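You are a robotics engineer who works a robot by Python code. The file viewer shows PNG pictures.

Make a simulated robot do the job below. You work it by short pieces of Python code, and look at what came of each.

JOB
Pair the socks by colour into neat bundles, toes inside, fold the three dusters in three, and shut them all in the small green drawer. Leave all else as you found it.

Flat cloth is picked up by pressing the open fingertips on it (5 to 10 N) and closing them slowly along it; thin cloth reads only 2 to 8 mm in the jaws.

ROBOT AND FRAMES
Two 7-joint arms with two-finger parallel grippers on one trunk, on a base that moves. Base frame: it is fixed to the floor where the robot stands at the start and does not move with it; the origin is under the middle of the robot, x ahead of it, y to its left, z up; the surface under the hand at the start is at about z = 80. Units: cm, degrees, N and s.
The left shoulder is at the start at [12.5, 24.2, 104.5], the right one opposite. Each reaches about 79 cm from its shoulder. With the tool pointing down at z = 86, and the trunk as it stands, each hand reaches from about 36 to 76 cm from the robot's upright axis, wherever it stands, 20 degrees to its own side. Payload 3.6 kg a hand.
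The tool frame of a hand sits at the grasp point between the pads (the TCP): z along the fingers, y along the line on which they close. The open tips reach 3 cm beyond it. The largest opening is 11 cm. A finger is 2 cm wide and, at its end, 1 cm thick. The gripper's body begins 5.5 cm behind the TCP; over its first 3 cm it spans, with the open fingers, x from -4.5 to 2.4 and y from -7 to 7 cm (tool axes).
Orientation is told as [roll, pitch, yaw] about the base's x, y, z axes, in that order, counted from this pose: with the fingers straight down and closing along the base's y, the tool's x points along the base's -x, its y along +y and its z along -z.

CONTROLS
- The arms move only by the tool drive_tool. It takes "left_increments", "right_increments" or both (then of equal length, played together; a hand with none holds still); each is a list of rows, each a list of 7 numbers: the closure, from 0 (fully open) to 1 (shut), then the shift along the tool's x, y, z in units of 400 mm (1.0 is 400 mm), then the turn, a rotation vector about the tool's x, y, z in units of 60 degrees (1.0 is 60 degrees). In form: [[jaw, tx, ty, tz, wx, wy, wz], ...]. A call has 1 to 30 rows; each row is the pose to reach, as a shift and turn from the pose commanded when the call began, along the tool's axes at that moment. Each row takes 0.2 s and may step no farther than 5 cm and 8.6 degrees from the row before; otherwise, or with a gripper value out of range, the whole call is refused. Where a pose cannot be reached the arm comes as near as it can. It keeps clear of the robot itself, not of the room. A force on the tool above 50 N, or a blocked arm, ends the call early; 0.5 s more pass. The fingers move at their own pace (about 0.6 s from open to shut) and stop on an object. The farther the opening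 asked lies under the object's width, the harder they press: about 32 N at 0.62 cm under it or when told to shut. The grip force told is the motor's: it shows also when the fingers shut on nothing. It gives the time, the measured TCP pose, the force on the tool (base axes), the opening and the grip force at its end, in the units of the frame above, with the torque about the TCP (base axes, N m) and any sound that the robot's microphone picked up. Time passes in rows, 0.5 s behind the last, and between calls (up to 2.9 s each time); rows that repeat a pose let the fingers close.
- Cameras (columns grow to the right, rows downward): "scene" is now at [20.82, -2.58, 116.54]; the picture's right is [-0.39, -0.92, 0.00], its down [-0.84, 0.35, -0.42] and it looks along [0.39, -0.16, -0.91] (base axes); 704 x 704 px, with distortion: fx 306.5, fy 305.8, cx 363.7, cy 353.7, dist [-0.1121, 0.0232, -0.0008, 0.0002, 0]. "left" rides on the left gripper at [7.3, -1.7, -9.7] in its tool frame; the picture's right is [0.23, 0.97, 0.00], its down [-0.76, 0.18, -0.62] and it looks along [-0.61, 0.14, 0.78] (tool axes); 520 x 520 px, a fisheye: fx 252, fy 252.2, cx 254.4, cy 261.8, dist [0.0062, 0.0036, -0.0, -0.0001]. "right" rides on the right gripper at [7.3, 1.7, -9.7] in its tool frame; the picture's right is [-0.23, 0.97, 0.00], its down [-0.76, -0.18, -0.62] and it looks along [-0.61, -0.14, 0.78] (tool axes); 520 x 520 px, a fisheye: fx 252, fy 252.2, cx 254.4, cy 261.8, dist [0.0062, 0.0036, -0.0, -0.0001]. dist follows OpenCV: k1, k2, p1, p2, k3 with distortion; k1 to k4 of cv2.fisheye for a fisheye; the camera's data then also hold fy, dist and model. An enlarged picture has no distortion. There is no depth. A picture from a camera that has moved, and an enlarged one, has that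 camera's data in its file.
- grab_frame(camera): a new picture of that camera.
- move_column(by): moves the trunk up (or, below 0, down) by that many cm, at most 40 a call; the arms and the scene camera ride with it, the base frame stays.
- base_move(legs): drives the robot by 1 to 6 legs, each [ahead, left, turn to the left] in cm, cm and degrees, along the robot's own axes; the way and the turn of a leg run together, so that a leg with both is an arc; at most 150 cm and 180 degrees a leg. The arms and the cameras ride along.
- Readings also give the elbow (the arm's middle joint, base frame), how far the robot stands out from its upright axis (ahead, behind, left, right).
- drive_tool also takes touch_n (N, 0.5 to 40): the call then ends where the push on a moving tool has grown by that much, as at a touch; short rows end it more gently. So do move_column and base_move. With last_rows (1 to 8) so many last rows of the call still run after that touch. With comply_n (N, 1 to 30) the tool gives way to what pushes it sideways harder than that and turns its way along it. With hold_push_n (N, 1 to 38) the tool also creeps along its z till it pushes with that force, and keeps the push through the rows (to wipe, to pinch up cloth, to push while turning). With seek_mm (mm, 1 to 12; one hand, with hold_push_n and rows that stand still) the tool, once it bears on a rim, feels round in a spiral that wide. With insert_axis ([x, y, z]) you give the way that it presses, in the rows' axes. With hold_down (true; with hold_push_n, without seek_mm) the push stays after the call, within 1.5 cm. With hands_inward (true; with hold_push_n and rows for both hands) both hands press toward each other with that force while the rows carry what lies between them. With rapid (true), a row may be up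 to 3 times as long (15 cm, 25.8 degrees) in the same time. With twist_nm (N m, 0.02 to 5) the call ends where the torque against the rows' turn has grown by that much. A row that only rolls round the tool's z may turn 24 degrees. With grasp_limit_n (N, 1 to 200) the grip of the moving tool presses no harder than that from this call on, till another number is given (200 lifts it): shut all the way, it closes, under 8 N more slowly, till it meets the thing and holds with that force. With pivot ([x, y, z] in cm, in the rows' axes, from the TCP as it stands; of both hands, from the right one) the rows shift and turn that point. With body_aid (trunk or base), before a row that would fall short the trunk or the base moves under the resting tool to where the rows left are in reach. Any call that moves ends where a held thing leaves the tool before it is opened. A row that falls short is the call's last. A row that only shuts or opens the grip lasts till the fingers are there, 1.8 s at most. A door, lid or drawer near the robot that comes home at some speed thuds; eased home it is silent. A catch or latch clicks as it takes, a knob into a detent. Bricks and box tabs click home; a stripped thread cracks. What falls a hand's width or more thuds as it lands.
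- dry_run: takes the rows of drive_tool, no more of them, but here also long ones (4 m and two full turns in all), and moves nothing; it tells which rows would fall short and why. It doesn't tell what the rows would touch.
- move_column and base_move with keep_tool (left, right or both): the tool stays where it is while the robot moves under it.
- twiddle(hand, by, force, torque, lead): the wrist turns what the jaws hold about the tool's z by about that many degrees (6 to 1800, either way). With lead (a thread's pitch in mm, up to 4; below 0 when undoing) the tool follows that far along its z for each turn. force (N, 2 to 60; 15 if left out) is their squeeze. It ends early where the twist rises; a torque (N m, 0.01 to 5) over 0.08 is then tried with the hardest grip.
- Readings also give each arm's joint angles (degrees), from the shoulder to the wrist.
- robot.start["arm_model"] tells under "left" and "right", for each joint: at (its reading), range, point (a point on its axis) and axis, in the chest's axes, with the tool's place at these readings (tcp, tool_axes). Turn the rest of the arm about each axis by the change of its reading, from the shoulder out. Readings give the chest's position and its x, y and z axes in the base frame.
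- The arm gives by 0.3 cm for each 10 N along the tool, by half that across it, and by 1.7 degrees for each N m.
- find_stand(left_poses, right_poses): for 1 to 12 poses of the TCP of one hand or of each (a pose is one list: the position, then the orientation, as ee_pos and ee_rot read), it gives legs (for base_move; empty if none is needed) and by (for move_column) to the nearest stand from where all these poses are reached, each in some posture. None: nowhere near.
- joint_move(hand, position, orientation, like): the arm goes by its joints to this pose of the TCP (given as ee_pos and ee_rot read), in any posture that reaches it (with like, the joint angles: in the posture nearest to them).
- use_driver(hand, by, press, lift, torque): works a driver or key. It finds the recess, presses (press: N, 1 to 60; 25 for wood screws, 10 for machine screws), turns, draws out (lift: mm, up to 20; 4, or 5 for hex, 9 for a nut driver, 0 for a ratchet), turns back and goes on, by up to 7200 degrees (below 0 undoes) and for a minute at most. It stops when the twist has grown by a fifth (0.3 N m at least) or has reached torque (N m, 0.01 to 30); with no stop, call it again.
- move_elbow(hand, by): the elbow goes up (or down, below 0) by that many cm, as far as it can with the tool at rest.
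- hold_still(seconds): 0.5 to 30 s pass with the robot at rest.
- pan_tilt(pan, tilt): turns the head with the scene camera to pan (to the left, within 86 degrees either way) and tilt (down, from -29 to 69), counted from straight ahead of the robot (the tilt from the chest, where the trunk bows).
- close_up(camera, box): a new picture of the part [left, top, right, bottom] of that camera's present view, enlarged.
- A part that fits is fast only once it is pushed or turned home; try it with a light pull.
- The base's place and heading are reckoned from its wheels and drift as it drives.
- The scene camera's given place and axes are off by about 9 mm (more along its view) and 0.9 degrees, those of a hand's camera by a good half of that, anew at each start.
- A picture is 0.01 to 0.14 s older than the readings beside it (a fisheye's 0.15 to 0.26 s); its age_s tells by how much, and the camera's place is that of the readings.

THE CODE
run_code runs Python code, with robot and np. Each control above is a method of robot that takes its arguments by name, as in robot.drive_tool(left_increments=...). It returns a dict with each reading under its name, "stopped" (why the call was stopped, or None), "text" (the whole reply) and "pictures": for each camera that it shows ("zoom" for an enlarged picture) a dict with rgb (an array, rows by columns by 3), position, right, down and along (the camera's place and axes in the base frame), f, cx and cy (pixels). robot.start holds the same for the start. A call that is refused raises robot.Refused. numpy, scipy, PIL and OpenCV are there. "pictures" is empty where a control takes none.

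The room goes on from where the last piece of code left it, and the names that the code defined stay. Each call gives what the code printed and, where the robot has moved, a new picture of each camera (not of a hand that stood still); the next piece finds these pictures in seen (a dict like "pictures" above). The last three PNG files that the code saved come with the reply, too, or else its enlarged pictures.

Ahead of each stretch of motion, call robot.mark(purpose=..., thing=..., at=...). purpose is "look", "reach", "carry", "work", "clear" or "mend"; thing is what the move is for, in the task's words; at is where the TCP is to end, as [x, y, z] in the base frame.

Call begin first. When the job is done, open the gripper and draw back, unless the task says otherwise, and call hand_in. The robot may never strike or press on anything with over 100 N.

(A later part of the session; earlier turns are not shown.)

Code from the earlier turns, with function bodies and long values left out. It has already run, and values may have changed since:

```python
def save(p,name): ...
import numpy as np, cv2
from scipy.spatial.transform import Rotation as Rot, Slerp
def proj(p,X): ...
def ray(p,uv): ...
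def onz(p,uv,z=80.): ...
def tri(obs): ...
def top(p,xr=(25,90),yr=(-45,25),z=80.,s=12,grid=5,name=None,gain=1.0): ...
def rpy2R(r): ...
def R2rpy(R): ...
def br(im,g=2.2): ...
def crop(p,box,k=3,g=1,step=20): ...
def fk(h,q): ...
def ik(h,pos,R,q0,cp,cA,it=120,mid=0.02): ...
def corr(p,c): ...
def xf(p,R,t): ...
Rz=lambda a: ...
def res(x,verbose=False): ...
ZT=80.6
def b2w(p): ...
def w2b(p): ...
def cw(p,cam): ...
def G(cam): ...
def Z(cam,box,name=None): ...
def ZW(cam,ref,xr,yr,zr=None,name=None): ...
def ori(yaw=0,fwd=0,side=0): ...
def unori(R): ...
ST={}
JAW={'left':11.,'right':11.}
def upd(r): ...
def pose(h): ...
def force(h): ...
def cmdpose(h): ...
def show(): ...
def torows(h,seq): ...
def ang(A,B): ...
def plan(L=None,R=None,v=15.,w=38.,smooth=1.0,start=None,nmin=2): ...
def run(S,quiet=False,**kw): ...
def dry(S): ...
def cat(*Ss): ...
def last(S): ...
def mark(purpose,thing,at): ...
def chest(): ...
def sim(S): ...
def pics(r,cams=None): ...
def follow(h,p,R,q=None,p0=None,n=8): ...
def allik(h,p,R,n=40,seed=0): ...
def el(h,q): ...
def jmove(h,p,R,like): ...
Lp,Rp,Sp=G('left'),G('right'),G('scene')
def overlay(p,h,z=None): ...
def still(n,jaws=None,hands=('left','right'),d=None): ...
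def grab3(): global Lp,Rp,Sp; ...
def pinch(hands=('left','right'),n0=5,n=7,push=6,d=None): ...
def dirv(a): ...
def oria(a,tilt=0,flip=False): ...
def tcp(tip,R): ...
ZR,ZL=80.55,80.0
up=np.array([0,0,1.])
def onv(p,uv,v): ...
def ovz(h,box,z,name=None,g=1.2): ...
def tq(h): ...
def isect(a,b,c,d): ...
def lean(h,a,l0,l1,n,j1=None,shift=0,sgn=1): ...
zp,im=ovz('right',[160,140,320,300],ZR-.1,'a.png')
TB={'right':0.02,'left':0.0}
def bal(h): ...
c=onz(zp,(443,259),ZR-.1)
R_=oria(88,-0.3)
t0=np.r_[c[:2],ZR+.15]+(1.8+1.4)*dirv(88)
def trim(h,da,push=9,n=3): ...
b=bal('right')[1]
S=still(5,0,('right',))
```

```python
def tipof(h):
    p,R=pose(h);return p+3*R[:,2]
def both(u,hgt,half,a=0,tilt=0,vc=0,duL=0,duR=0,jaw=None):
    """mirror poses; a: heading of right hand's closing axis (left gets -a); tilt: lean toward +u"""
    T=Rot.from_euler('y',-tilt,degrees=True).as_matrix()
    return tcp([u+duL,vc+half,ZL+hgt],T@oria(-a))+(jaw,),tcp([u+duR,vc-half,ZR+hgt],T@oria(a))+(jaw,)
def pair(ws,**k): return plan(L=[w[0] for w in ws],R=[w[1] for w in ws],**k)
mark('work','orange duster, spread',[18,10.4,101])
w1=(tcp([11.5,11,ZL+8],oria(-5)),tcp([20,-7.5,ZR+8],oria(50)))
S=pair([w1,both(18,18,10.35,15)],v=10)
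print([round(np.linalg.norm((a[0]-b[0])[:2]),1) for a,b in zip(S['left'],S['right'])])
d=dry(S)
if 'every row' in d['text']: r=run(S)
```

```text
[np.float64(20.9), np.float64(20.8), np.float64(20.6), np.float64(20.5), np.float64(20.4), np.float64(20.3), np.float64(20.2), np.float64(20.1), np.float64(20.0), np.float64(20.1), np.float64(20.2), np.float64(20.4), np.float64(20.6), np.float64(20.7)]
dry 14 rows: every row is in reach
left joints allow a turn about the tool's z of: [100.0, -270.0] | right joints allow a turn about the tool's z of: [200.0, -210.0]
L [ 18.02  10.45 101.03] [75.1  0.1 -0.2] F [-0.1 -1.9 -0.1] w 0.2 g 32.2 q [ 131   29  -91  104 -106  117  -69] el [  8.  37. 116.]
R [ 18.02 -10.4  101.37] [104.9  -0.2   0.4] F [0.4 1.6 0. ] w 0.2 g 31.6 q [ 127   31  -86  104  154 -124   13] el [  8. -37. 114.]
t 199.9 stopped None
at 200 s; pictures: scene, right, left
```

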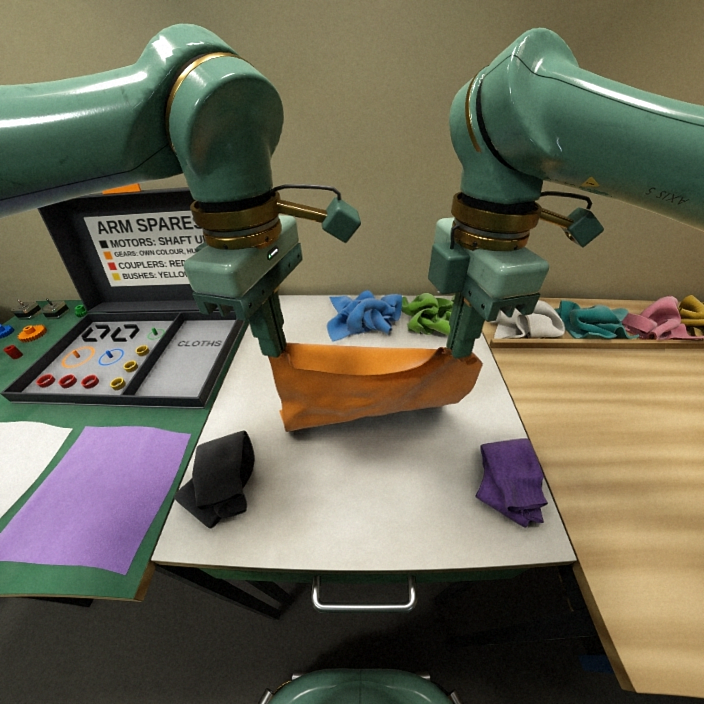

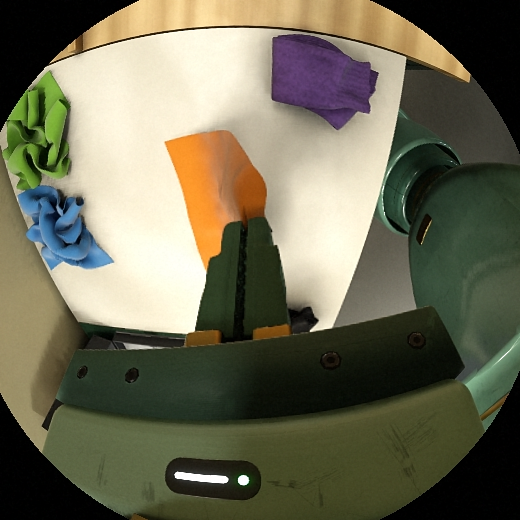

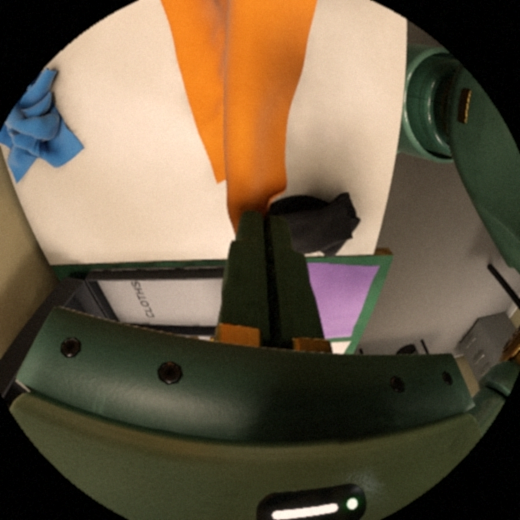

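```python
grab3();print(onz(Rp,(165,142),ZR),onz(Lp,(217,183),ZL))
mark('work','orange duster, lay flat',[4.5,10,92])
S=pair([both(12,13,10.05,15),both(4.5,9.5,10.05,12)],v=8)
d=dry(S)
if 'every row' in d['text']:
    r=run(S);grab3();top(Sp,(-3,35),(-22,22),ZT-.2,20,name='a.png')
```

```text
[ 28.56 -12.03  80.55] [23.65 14.28 80.  ]
dry 13 rows: every row is in reach
left joints allow a turn about the tool's z of: [140.0, -230.0] | right joints allow a turn about the tool's z of: [180.0, -240.0]
L [ 4.47 10.1  92.47] [78.1 -0.3  0.3] F [-0.  -0.7 -0.2] w 0.2 g 32.0 q [ 119   31  -84  136 -111  111  -32] el [ 10.  38. 110.]
R [  4.52 -10.1   93.06] [101.9   0.1  -0.4] F [0.3 0.1 0.2] w 0.2 g 31.7 q [ 123   34  -87  137  142 -108   36] el [  8. -39. 112.]
t 203.1 stopped None
at 203 s; pictures: scene, right, left, a.png
```

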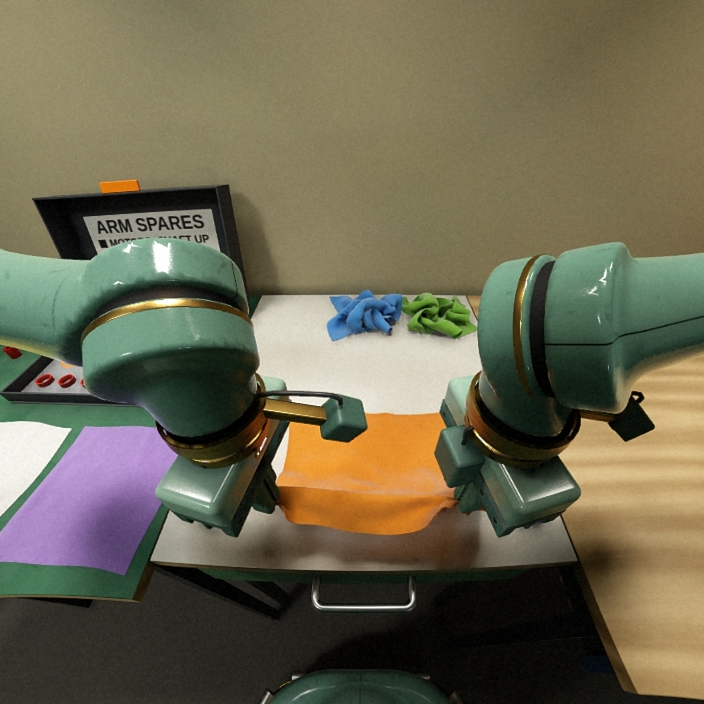

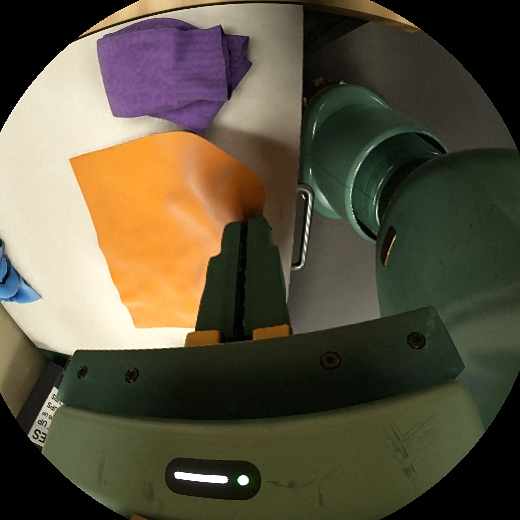

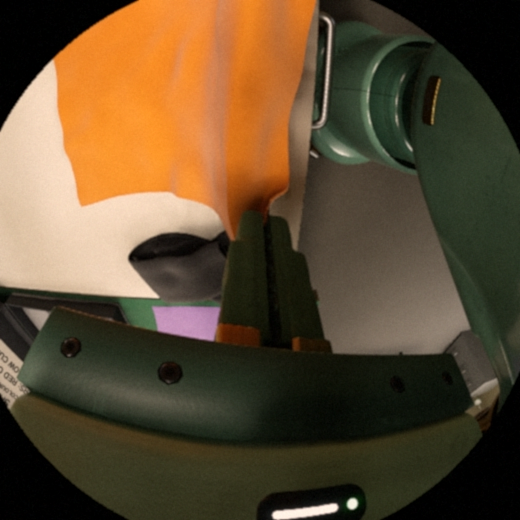

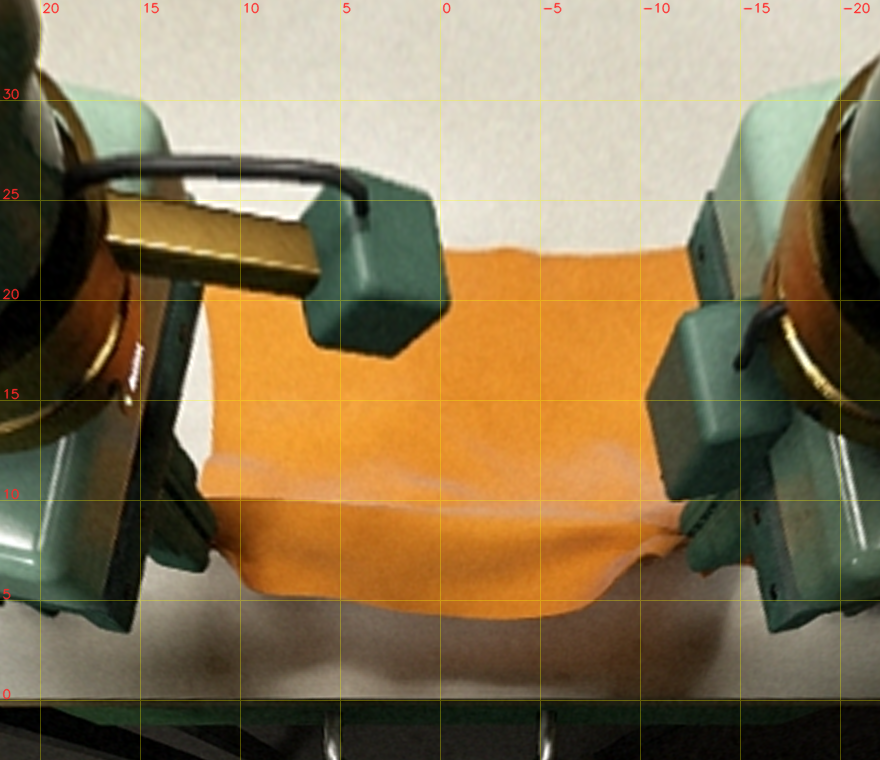

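```python
print(onz(Rp,[(70,159),(134,327)],ZR),onz(Lp,(80,205),ZL))
mark('work','orange duster, first fold',[11.5,10,84])
S=pair([both(4.6,6.6,10.0,5,-8,duL=.3,duR=-.2),both(7.5,5.0,9.95,-10,-25,duL=.5,duR=-.5),both(10.0,2.2,9.95,-22,-38,duL=.5,duR=-.5)],v=6,w=30)
d=dry(S)
if 'every row' in d['text']:
    r=run(S);grab3();top(Sp,(-3,35),(-22,22),ZT-.2,20,name='a.png')
```

```text
[[ 23.12 -14.01  80.55]
 [ 23.65  12.82  80.55]] [24.4  12.62 80.  ]
dry 12 rows: every row is in reach
left joints allow a turn about the tool's z of: [130.0, -230.0] | right joints allow a turn about the tool's z of: [130.0, -210.0]
L [12.36  9.89 84.62] [111.7 -37.8   0.1] F [-0.2 -0.5  0. ] w 0.2 g 32.4 q [105  26 -96  95 -98 120 -40] el [ 11.  36. 103.]
R [11.34 -9.92 85.18] [ 67.8 -37.6   0.6] F [ 0.1 -0.2  0.4] w 0.2 g 32.0 q [ 105   29  -96   99  163 -119   43] el [ 10. -36. 103.]
t 206.2 stopped None
at 207 s; pictures: scene, right, left, a.png
```

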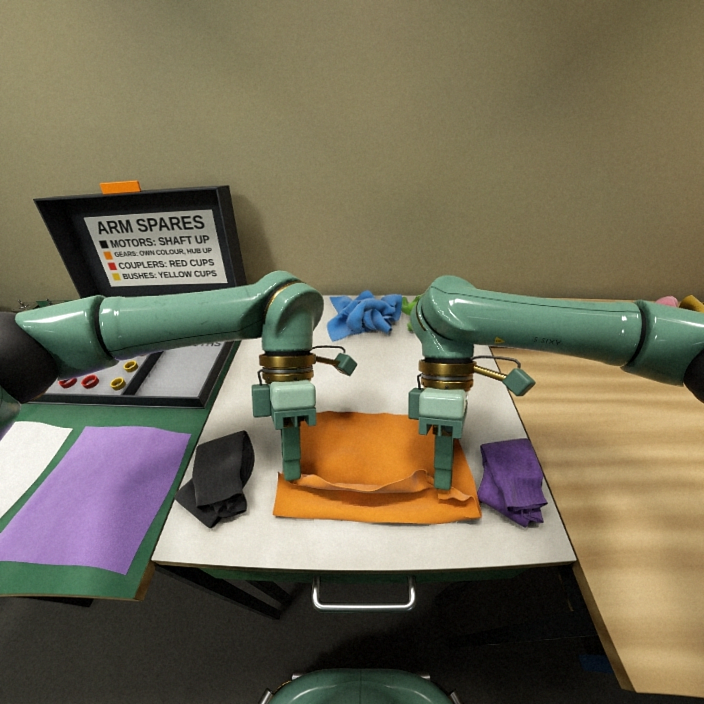

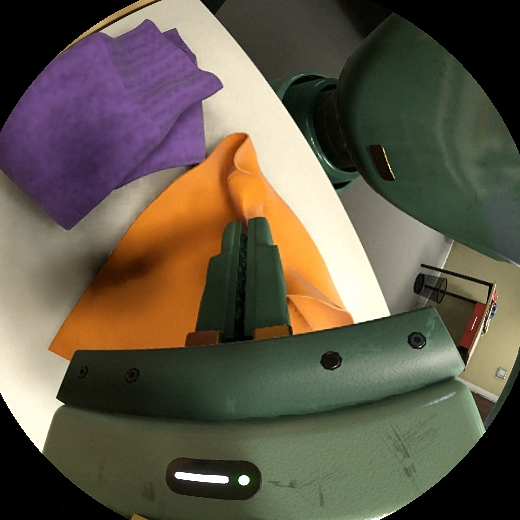

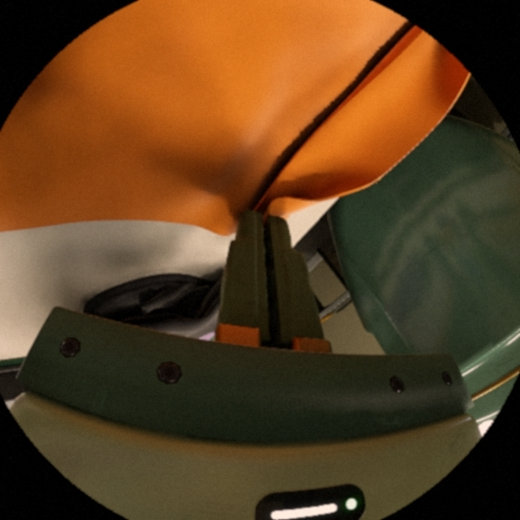

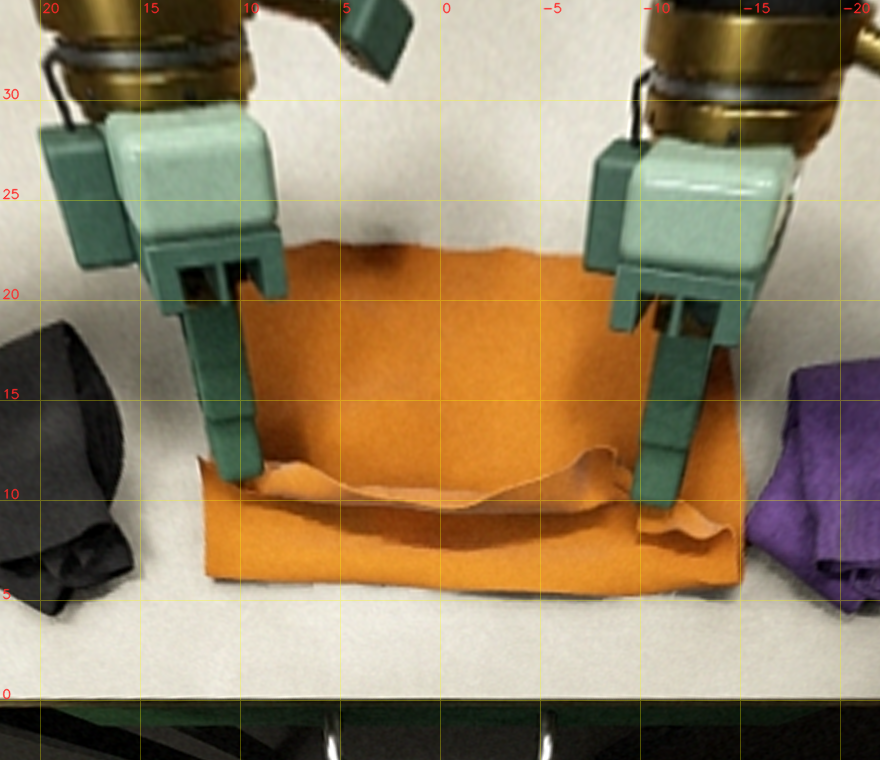

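```python
mark('clear','orange duster, first fold',[18,11,88])
k=dict(duL=.5,duR=-.5)
S=pair([both(10.2,1.1,9.95,-22,-38,vc=-.2,**k),both(10.3,1.4,10.0,-22,-38,vc=-.2,jaw=1.6,**k),both(15,1.2,11.0,-22,-38,vc=-.2,**k),both(17,6,11.0,0,-15,vc=-.2,jaw=3.6,**k)],v=[4,.6,5,9],w=35)
d=dry(S)
if 'every row' in d['text']:
    r=run(S);grab3();top(Sp,(-3,35),(-22,22),ZT-.2,20,name='a.png');z=Z('scene',[260,380,500,560],'b.png')
```

```text
dry 16 rows: right hand would fall short: row 7, 8, 9, 10 (row 7: joint 5 at its end (1 is at the shoulder); short by 0.4 cm and 0.0 degrees; another posture of the arm reaches the last pose; with body_aid the robot looks for a place from which the rows are in reach)
at 207 s; pictures: scene
```

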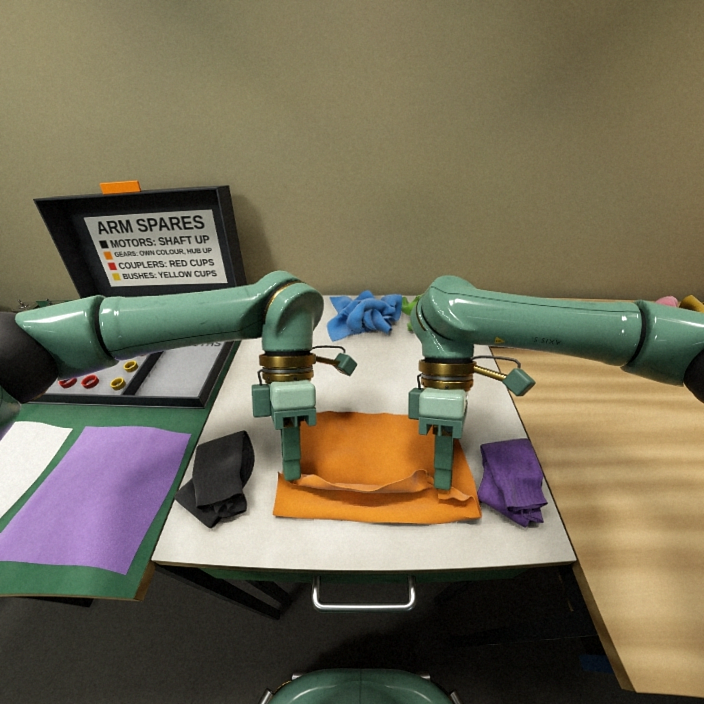

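```python
S=pair([both(10.2,1.1,9.95,-22,-38,vc=-.2,**k),both(10.3,1.4,10.0,-22,-37,vc=-.2,jaw=1.6,**k),both(15,1.2,11.0,-22,-28,vc=-.2,**k),both(17,6,11.0,0,-10,vc=-.2,jaw=3.6,**k)],v=[4,.6,5,9],w=35)
d=dry(S)
if 'every row' in d['text']:
    r=run(S);grab3();top(Sp,(-3,35),(-22,22),ZT-.2,20,name='a.png');z=Z('scene',[260,380,500,560],'b.png')
```

```text
dry 15 rows: every row is in reach
left joints allow a turn about the tool's z of: [120.0, -250.0] | right joints allow a turn about the tool's z of: [190.0, -230.0]
L [18.01 10.77 89.01] [ 89.9 -10.    0.1] F [-0.1 -0.2  0. ] w 3.5 g 0.1 q [ 116   29  -95  103 -109  110  -52] el [ 10.  38. 109.]
R [ 17.12 -11.25  89.46] [ 89.9 -10.4  -0.1] F [ 0.1 -0.4 -0.1] w 3.48 g 0.0 q [ 108   32  -85  106  144 -122   27] el [ 10. -38. 105.]
t 210.1 stopped None
at 210 s; pictures: scene, right, left, a.png, b.png
```

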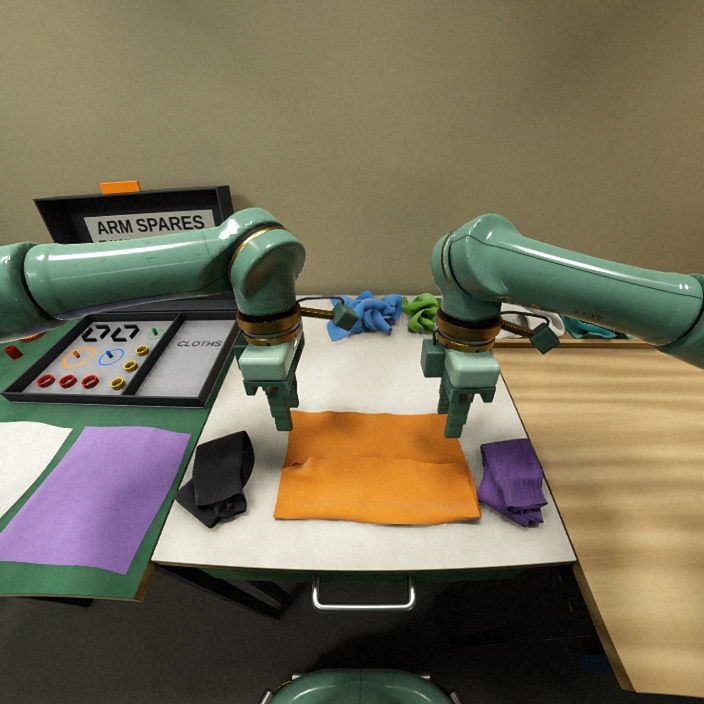

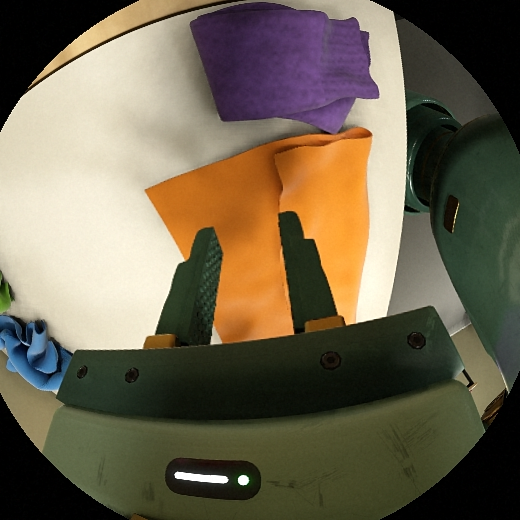

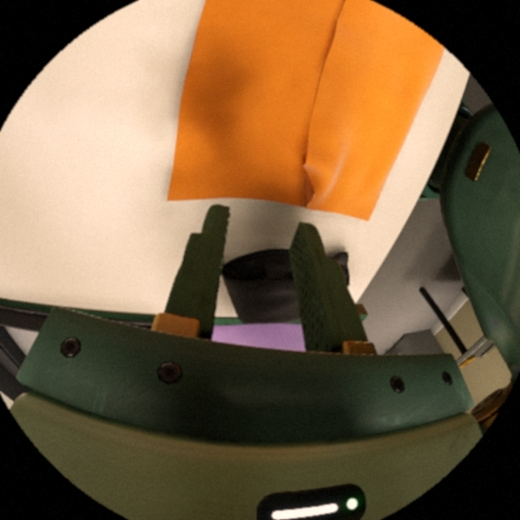

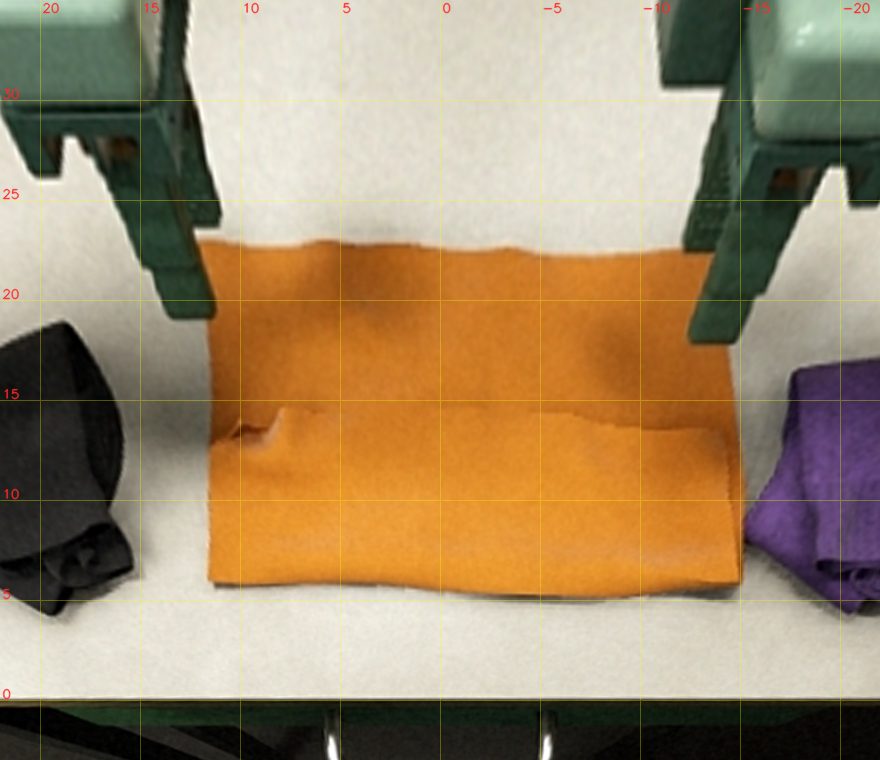

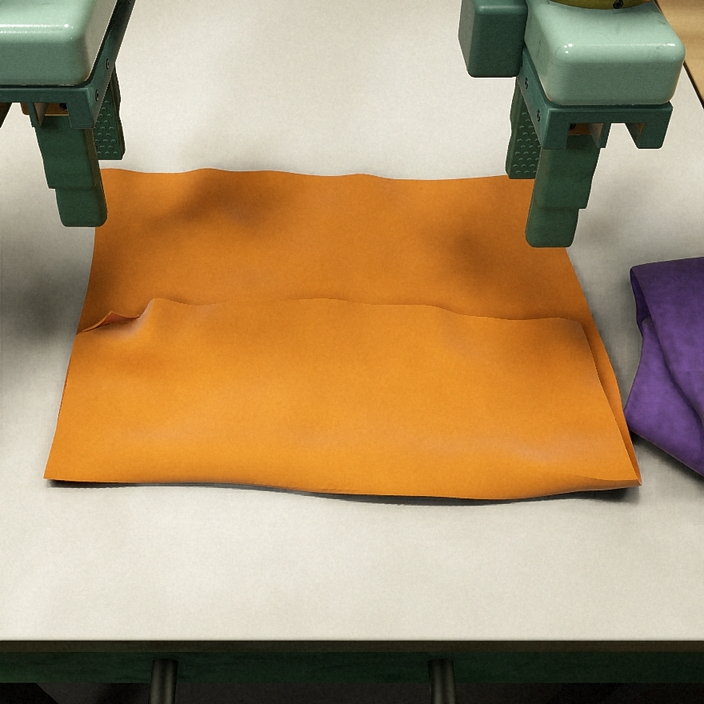

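```python
cL=onz(Lp,(168,200),ZL);cR=onz(Rp,(145,190),ZR-.1);print(cL,cR)
OP=3.5;DD=OP/2+1.35
def cornerposes(cL,cR,hgt,aL=-135,aR=135):
    return tcp(np.r_[cL[:2],ZL+hgt]+DD*dirv(aL),oria(aL+180,0))+(OP,),tcp(np.r_[cR[:2],ZR+hgt]+DD*dirv(aR),oria(aR+180,0))+(OP,)
mark('reach','orange duster, far corners',cL+[-2,-2,3])
S=pair([cornerposes(cL,cR,2.0)],v=9,w=40)
d=dry(S)
if 'every row' in d['text']:
    r=run(S)
    zl,a=ovz('left',[170,130,350,310],ZL);zr,b=ovz('right',[160,130,340,310],ZR-.1);save(np.hstack([a,b]),'a.png')
```

```text
[23.55 12.86 80.  ] [ 23.15 -13.96  80.45]
dry 8 rows: every row is in reach
left joints allow a turn about the tool's z of: [170.0, -200.0] | right joints allow a turn about the tool's z of: [150.0, -260.0]
L [21.39 10.72 84.93] [135.3  -0.1  -0.1] F [-0.1  0.2  0.3] w 3.5 g 0.1 q [ 109   30  -93  103 -123  106   -5] el [ 10.  38. 105.]
R [ 20.93 -11.77  85.48] [44.9 -0.1 -0.1] F [ 0.1 -0.4  0. ] w 3.48 g 0.1 q [ 108   33  -91  106  125 -109   62] el [  9. -38. 105.]
t 212.2 stopped None
at 212 s; pictures: scene, right, left, a.png
```

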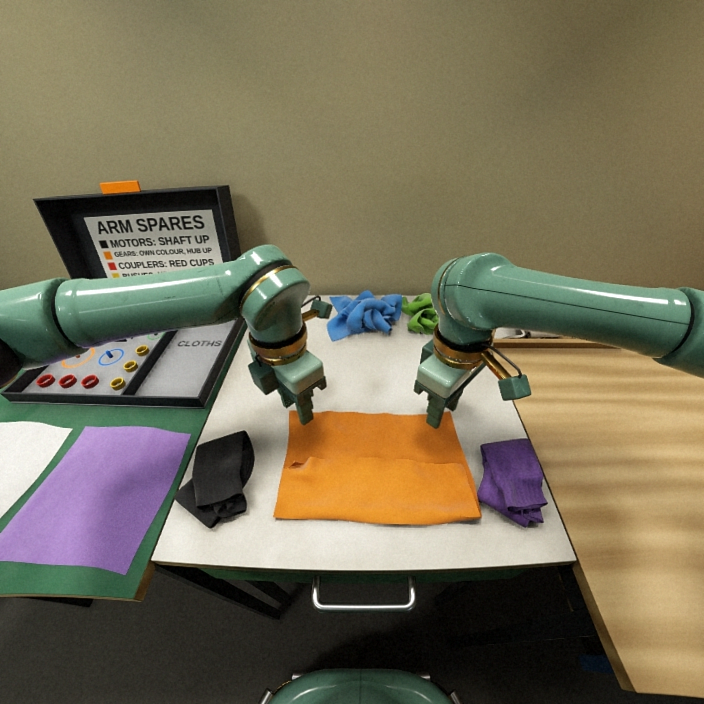

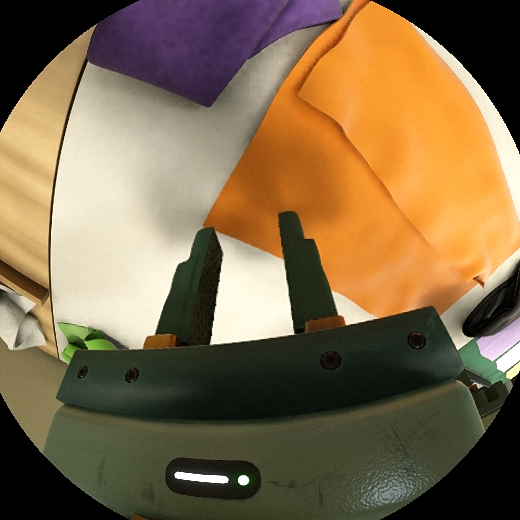

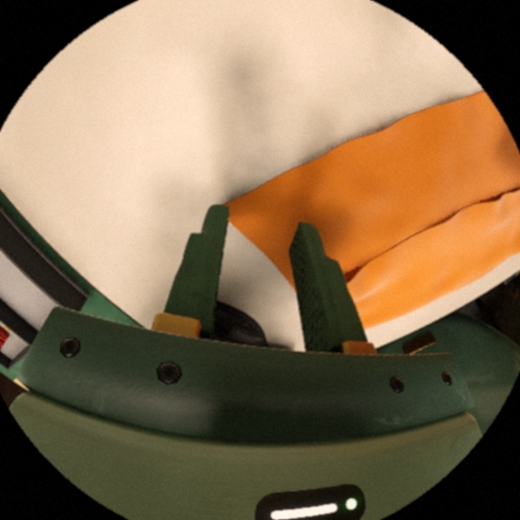

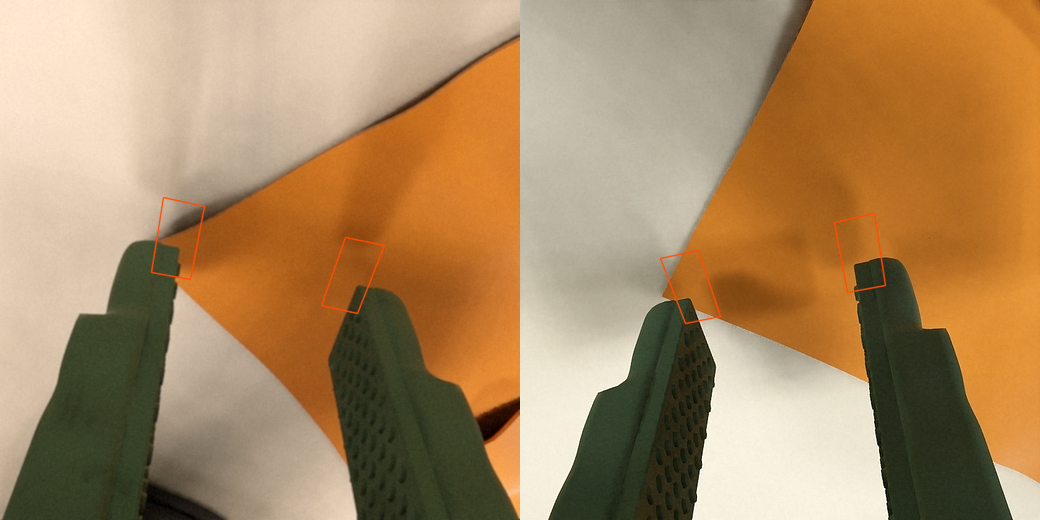

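```python
def zero(hands):
    for h in hands: TB[h]=float(tq(h)[0][0])
def balance(hands,push=9,tol=.35,tries=3,target=0):
    for i in range(tries):
        B={h:bal(h)[1]-target for h in hands};print('bal',{h:(round(B[h],2),round(force(h)[2],1)) for h in hands})
        if all(abs(b)<=tol for b in B.values()): return True
        kw={}
        for h in hands:
            da=float(np.clip(-0.62*B[h],-.75,.75)) if abs(B[h])>.2 else 0.
            kw[h+'_increments']=[[1-JAW[h]/11,0,float(3*np.sin(np.radians(da))/40),0,da/60,0,0]]*2
        upd(robot.drive_tool(**kw,hold_push_n=push))
    B={h:bal(h)[1]-target for h in hands};print('bal',B)
    return all(abs(b)<=tol+.15 for b in B.values())
def close(hands,push=9,n=7,d=None):
    S=still(n,0,hands,d)
    for h in S:S[h]+=[S[h][-1]]
    return run(S,hold_push_n=push)
LR=('left','right')
cL=onz(zl,(150,241),ZL);cR=onz(zr,(142,297),ZR-.1);print(cL,cR)
r=run(pair([cornerposes(cL,cR,.35)],v=4),quiet=True);zero(LR);print(TB)
r=run(still(3,None,LR),hold_push_n=9,quiet=True)
if balance(LR): r=close(LR)
```

```text
[23.29 12.89 80.  ] [ 23.16 -13.9   80.45]
left joints allow a turn about the tool's z of: [170.0, -200.0] | right joints allow a turn about the tool's z of: [140.0, -260.0]
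{'right': -0.069, 'left': -0.02}
left joints allow a turn about the tool's z of: [170.0, -200.0] | right joints allow a turn about the tool's z of: [140.0, -260.0]
bal {'left': (-0.09, np.float64(11.6)), 'right': (0.58, np.float64(10.1))}
bal {'left': (-0.55, np.float64(9.7)), 'right': (-0.16, np.float64(7.2))}
bal {'left': (-0.21, np.float64(8.4)), 'right': (0.07, np.float64(10.2))}
left joints allow a turn about the tool's z of: [170.0, -200.0] | right joints allow a turn about the tool's z of: [140.0, -260.0]
L [21.07 10.61 82.95] [135.2   0.7   0. ] F [ 1.1 -0.2  8.1] w 0.0 g 24.9 q [ 106   30  -93  104 -126  105   -3] el [ 10.  38. 104.]
R [ 20.88 -11.62  83.46] [45.4  0.3  0.1] F [ 0.6 -0.   9.4] w 0.2 g 31.8 q [ 105   33  -91  106  121 -107   61] el [  9. -38. 104.]
t 219.0 stopped None
at 219 s; pictures: scene, right, left
```

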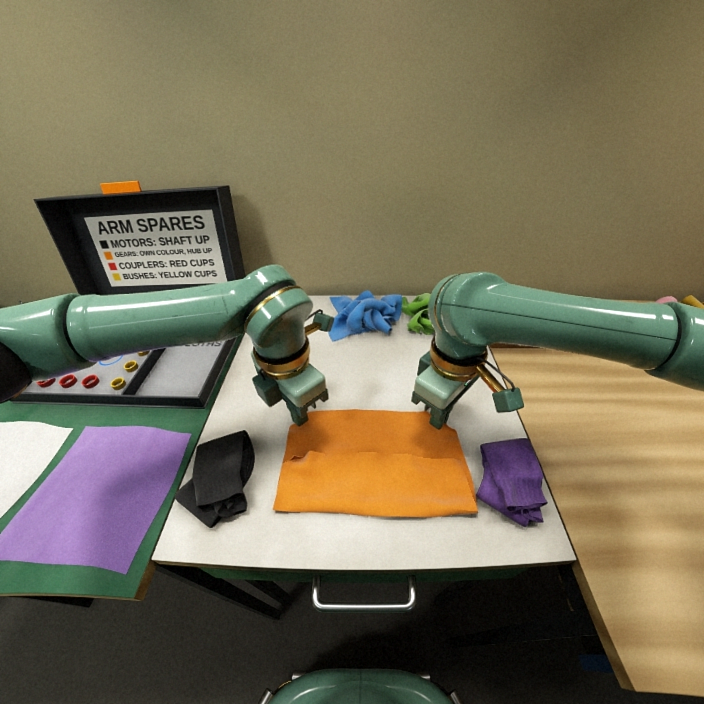

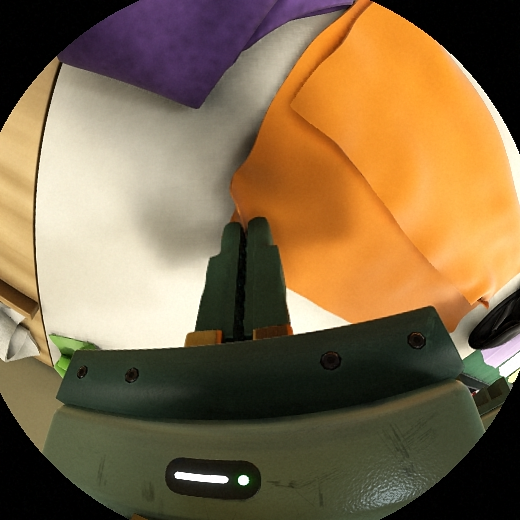

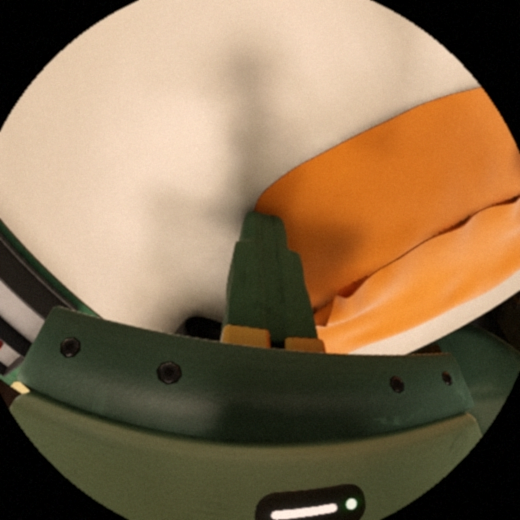

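```python
mark('mend','orange duster, far left corner',[21.5,10.7,84.7])
p,_=pose('left')
r=run(plan(L=[(p+1.2*up,),(p+np.array([.5,.2,1.8]),oria(45,0),3.8)],v=5),quiet=True)
zl,a=ovz('left',[170,130,350,310],ZL,'a.png')
```

```text
left joints allow a turn about the tool's z of: [170.0, -200.0]
at 221 s; pictures: scene, left, a.png
```

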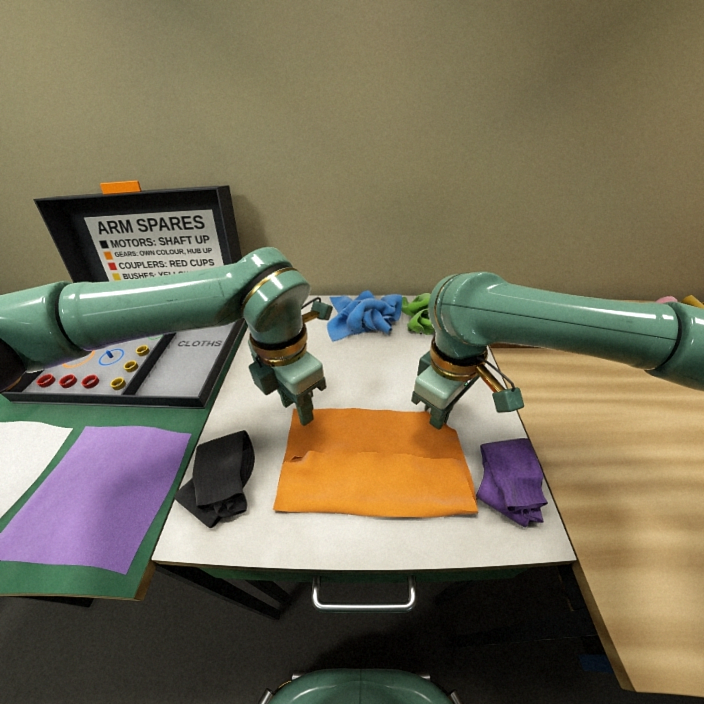

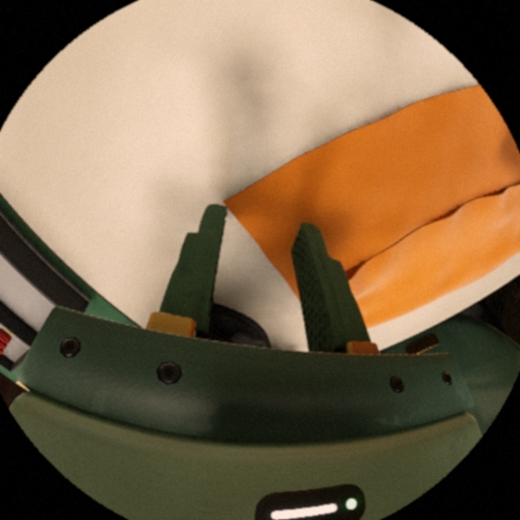

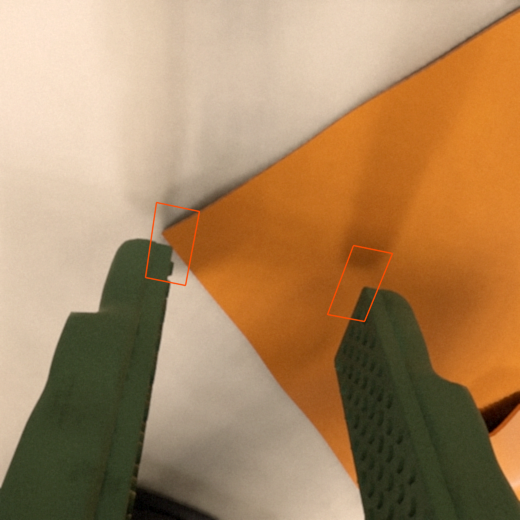

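```python
cL=onz(zl,(162,232),ZL);print(cL)
t0=np.r_[cL[:2],ZL+.3]+(1.9+1.35)*dirv(-135)
r=run(plan(L=[tcp(t0+.7*up,oria(45,0.3)),tcp(t0,oria(45,0.3))],v=4),quiet=True);zero(('left',))
r=run(still(3,None,('left',)),hold_push_n=9,quiet=True)
if balance(('left',),target=.1,tol=.3): r=close(('left',),n=9,d=1.7*dirv(-135))
```

```text
[23.64 12.48 80.  ]
left joints allow a turn about the tool's z of: [170.0, -200.0]
left joints allow a turn about the tool's z of: [170.0, -200.0]
bal {'left': (0.0, np.float64(10.9))}
left joints allow a turn about the tool's z of: [180.0, -190.0]
L [20.33  9.   82.94] [135.1   0.5   0.5] F [ 2.4  1.8 10.3] w 0.12 g 4.4 q [ 106   27  -93  104 -126  105   -1] el [ 11.  36. 104.]
R [ 20.87 -11.62  83.46] [45.3  0.4  0.1] F [ 0.7 -0.4  9.3] w 0.2 g 32.0 q [ 105   33  -91  106  121 -107   61] el [  9. -38. 104.]
t 225.0 stopped None
at 225 s; pictures: scene, left
```

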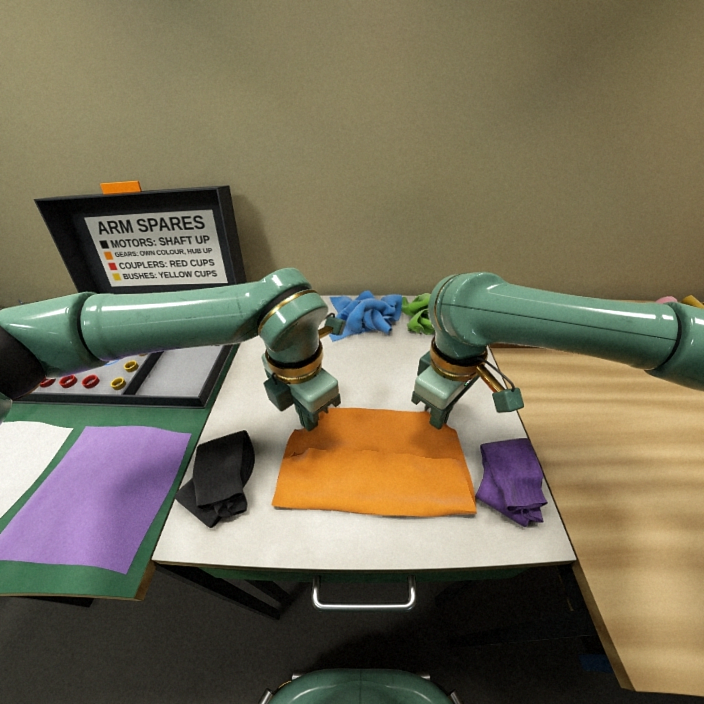

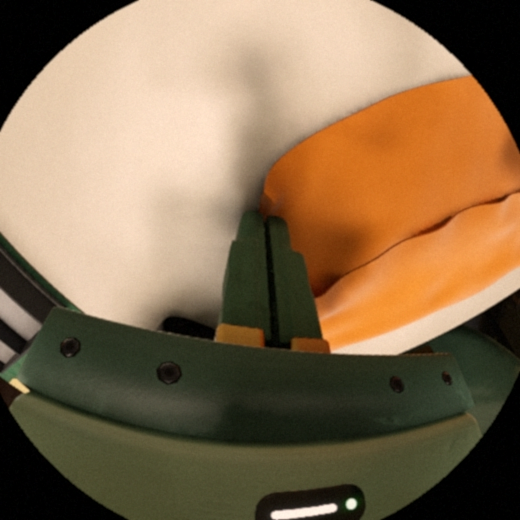

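```python
z=Z('left',[210,150,330,270],'a.png');z=Z('scene',[270,385,350,465],'b.png')
grab3();top(Sp,(-3,35),(-22,22),ZT-.2,20,name='c.png');
```

```text
at 225 s; pictures: a.png, b.png, c.png
```

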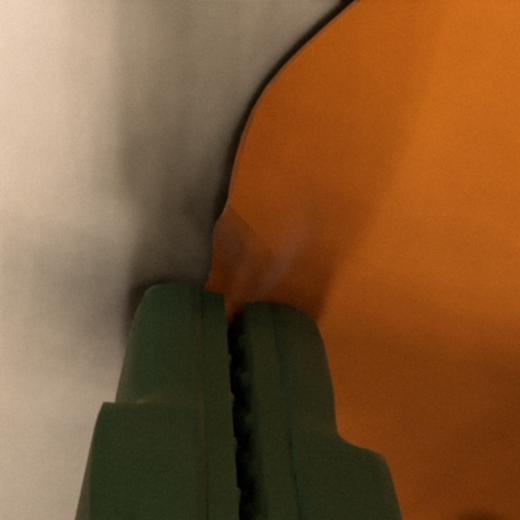

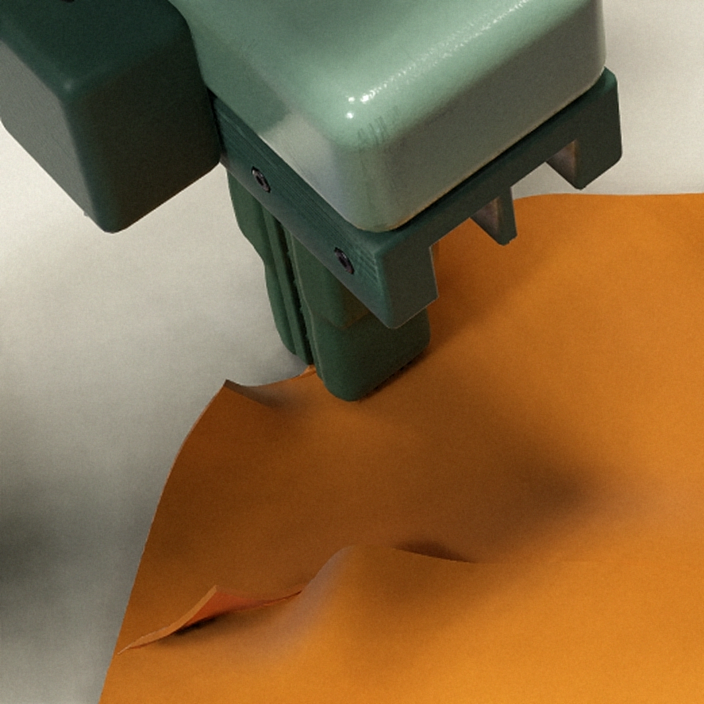

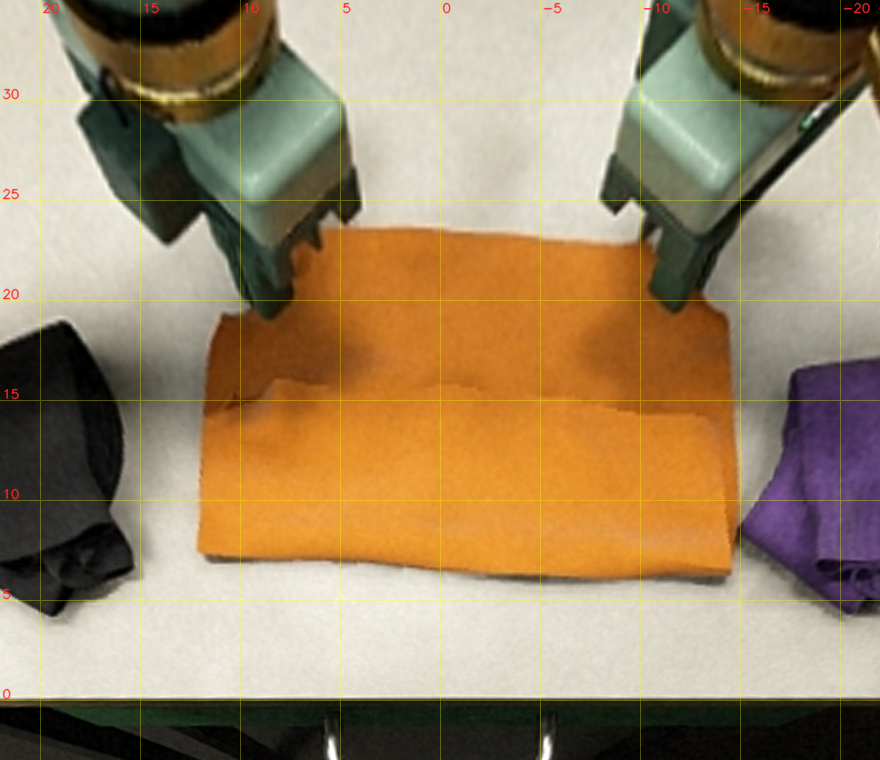

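```python
r=upd(robot.drive_tool(left_increments=[[1,0,0,0,0,0,0]]));show()
def two(uL,vL,uR,vR,hL,hR,a,tilt,jaw=None):
    T=Rot.from_euler('y',-tilt,degrees=True).as_matrix()
    return tcp([uL,vL,ZL+hL],T@oria(-a))+(jaw,),tcp([uR,vR,ZR+hR],T@oria(a))+(jaw,)
if ST['left_grip_width']>.05:
    mark('work','orange duster, second fold',[11,9,84])
    S=pair([two(19.2,8.9,19.3,-11.4,2.8,3.6,-28,0),two(16.1,8.9,15.2,-11.3,4.2,5.4,-3,8)],v=5,w=35)
    r=run(S)
```

```text
L [20.33  9.   82.94] [135.    0.5   0.5] F [ 2.2  1.5 10.4] w 0.12 g 4.2 q [ 106   27  -93  104 -126  105   -1] el [ 11.  36. 104.]
R [ 20.87 -11.62  83.46] [45.3  0.4  0.1] F [ 0.7 -0.7  9.5] w 0.2 g 32.2 q [ 105   33  -91  106  121 -107   61] el [  9. -38. 104.]
t 225.3 stopped None
left joints allow a turn about the tool's z of: [170.0, -210.0] | right joints allow a turn about the tool's z of: [160.0, -260.0] | stopped in row 4 (left hand): the held thing left the tool; the commanded pose is now the measured one
L [19.6   8.86 84.45] [124.8  -0.2   0.2] F [-0.2  0.1  0.2] w 0.0 g 0.1 q [ 108   27  -94  106 -123  106  -10] el [ 11.  36. 105.]
R [ 20.04 -11.53  85.46] [54.8 -0.5  0.1] F [ 0.4 -0.4  0.2] w 0.2 g 32.2 q [ 107   34  -90  108  126 -110   54] el [  9. -38. 104.]
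t 226.4 stopped stopped in row 4 (left hand): the held thing left the tool; the commanded pose is now the measured one
at 227 s; pictures: scene, right, left
```

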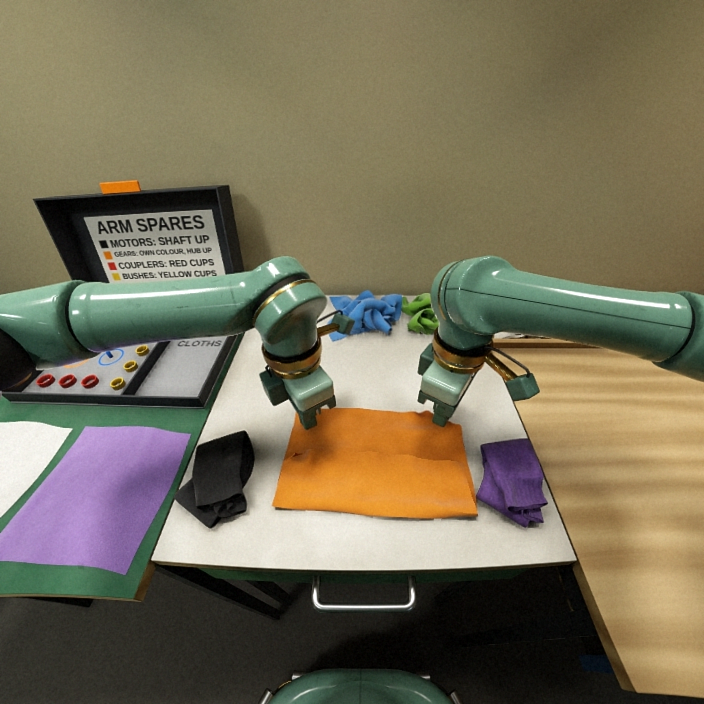

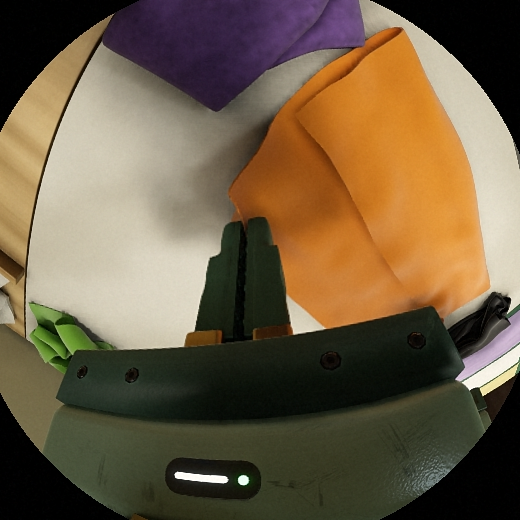

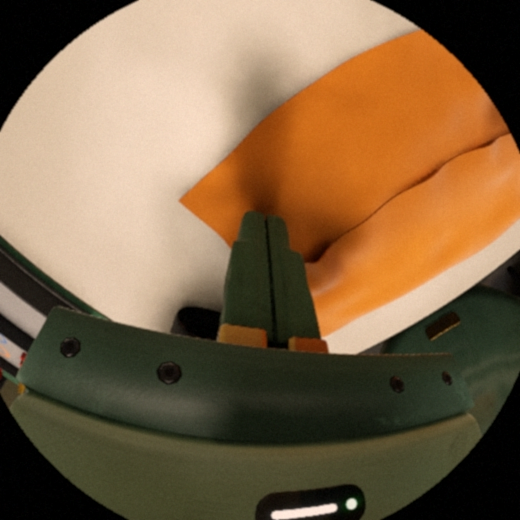

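```python
def close(hands,push=9,n=5,d=None):
    S=still(n,0.9,hands,None if d is None else ({h:np.array(d[h])*.75 for h in hands} if isinstance(d,dict) else np.array(d)*.75))
    for h in S:
        p,R,j=S[h][-1];dd=np.zeros(3) if d is None else np.array(d[h] if isinstance(d,dict) else d)*.25
        S[h]+=[(p+dd,R,0)]*2
    return run(S,hold_push_n=push)
grab3();cL=onz(Lp,(180,201),ZL);print(cL)
OP=3.2
mark('mend','orange duster, far left corner',cL+[-2.7,-1.4,3])
t0=np.r_[cL[:2],ZL+1.6]+[-(OP/2+1.1),-1.5,0]
r=run(plan(L=[tcp(t0,oria(0,0))+(OP,)],v=5),quiet=True)
zl,a=ovz('left',[170,130,350,310],ZL,'a.png')
```

```text
[23.88 12.02 80.  ]
left joints allow a turn about the tool's z of: [130.0, -240.0]
at 229 s; pictures: scene, left, a.png
```

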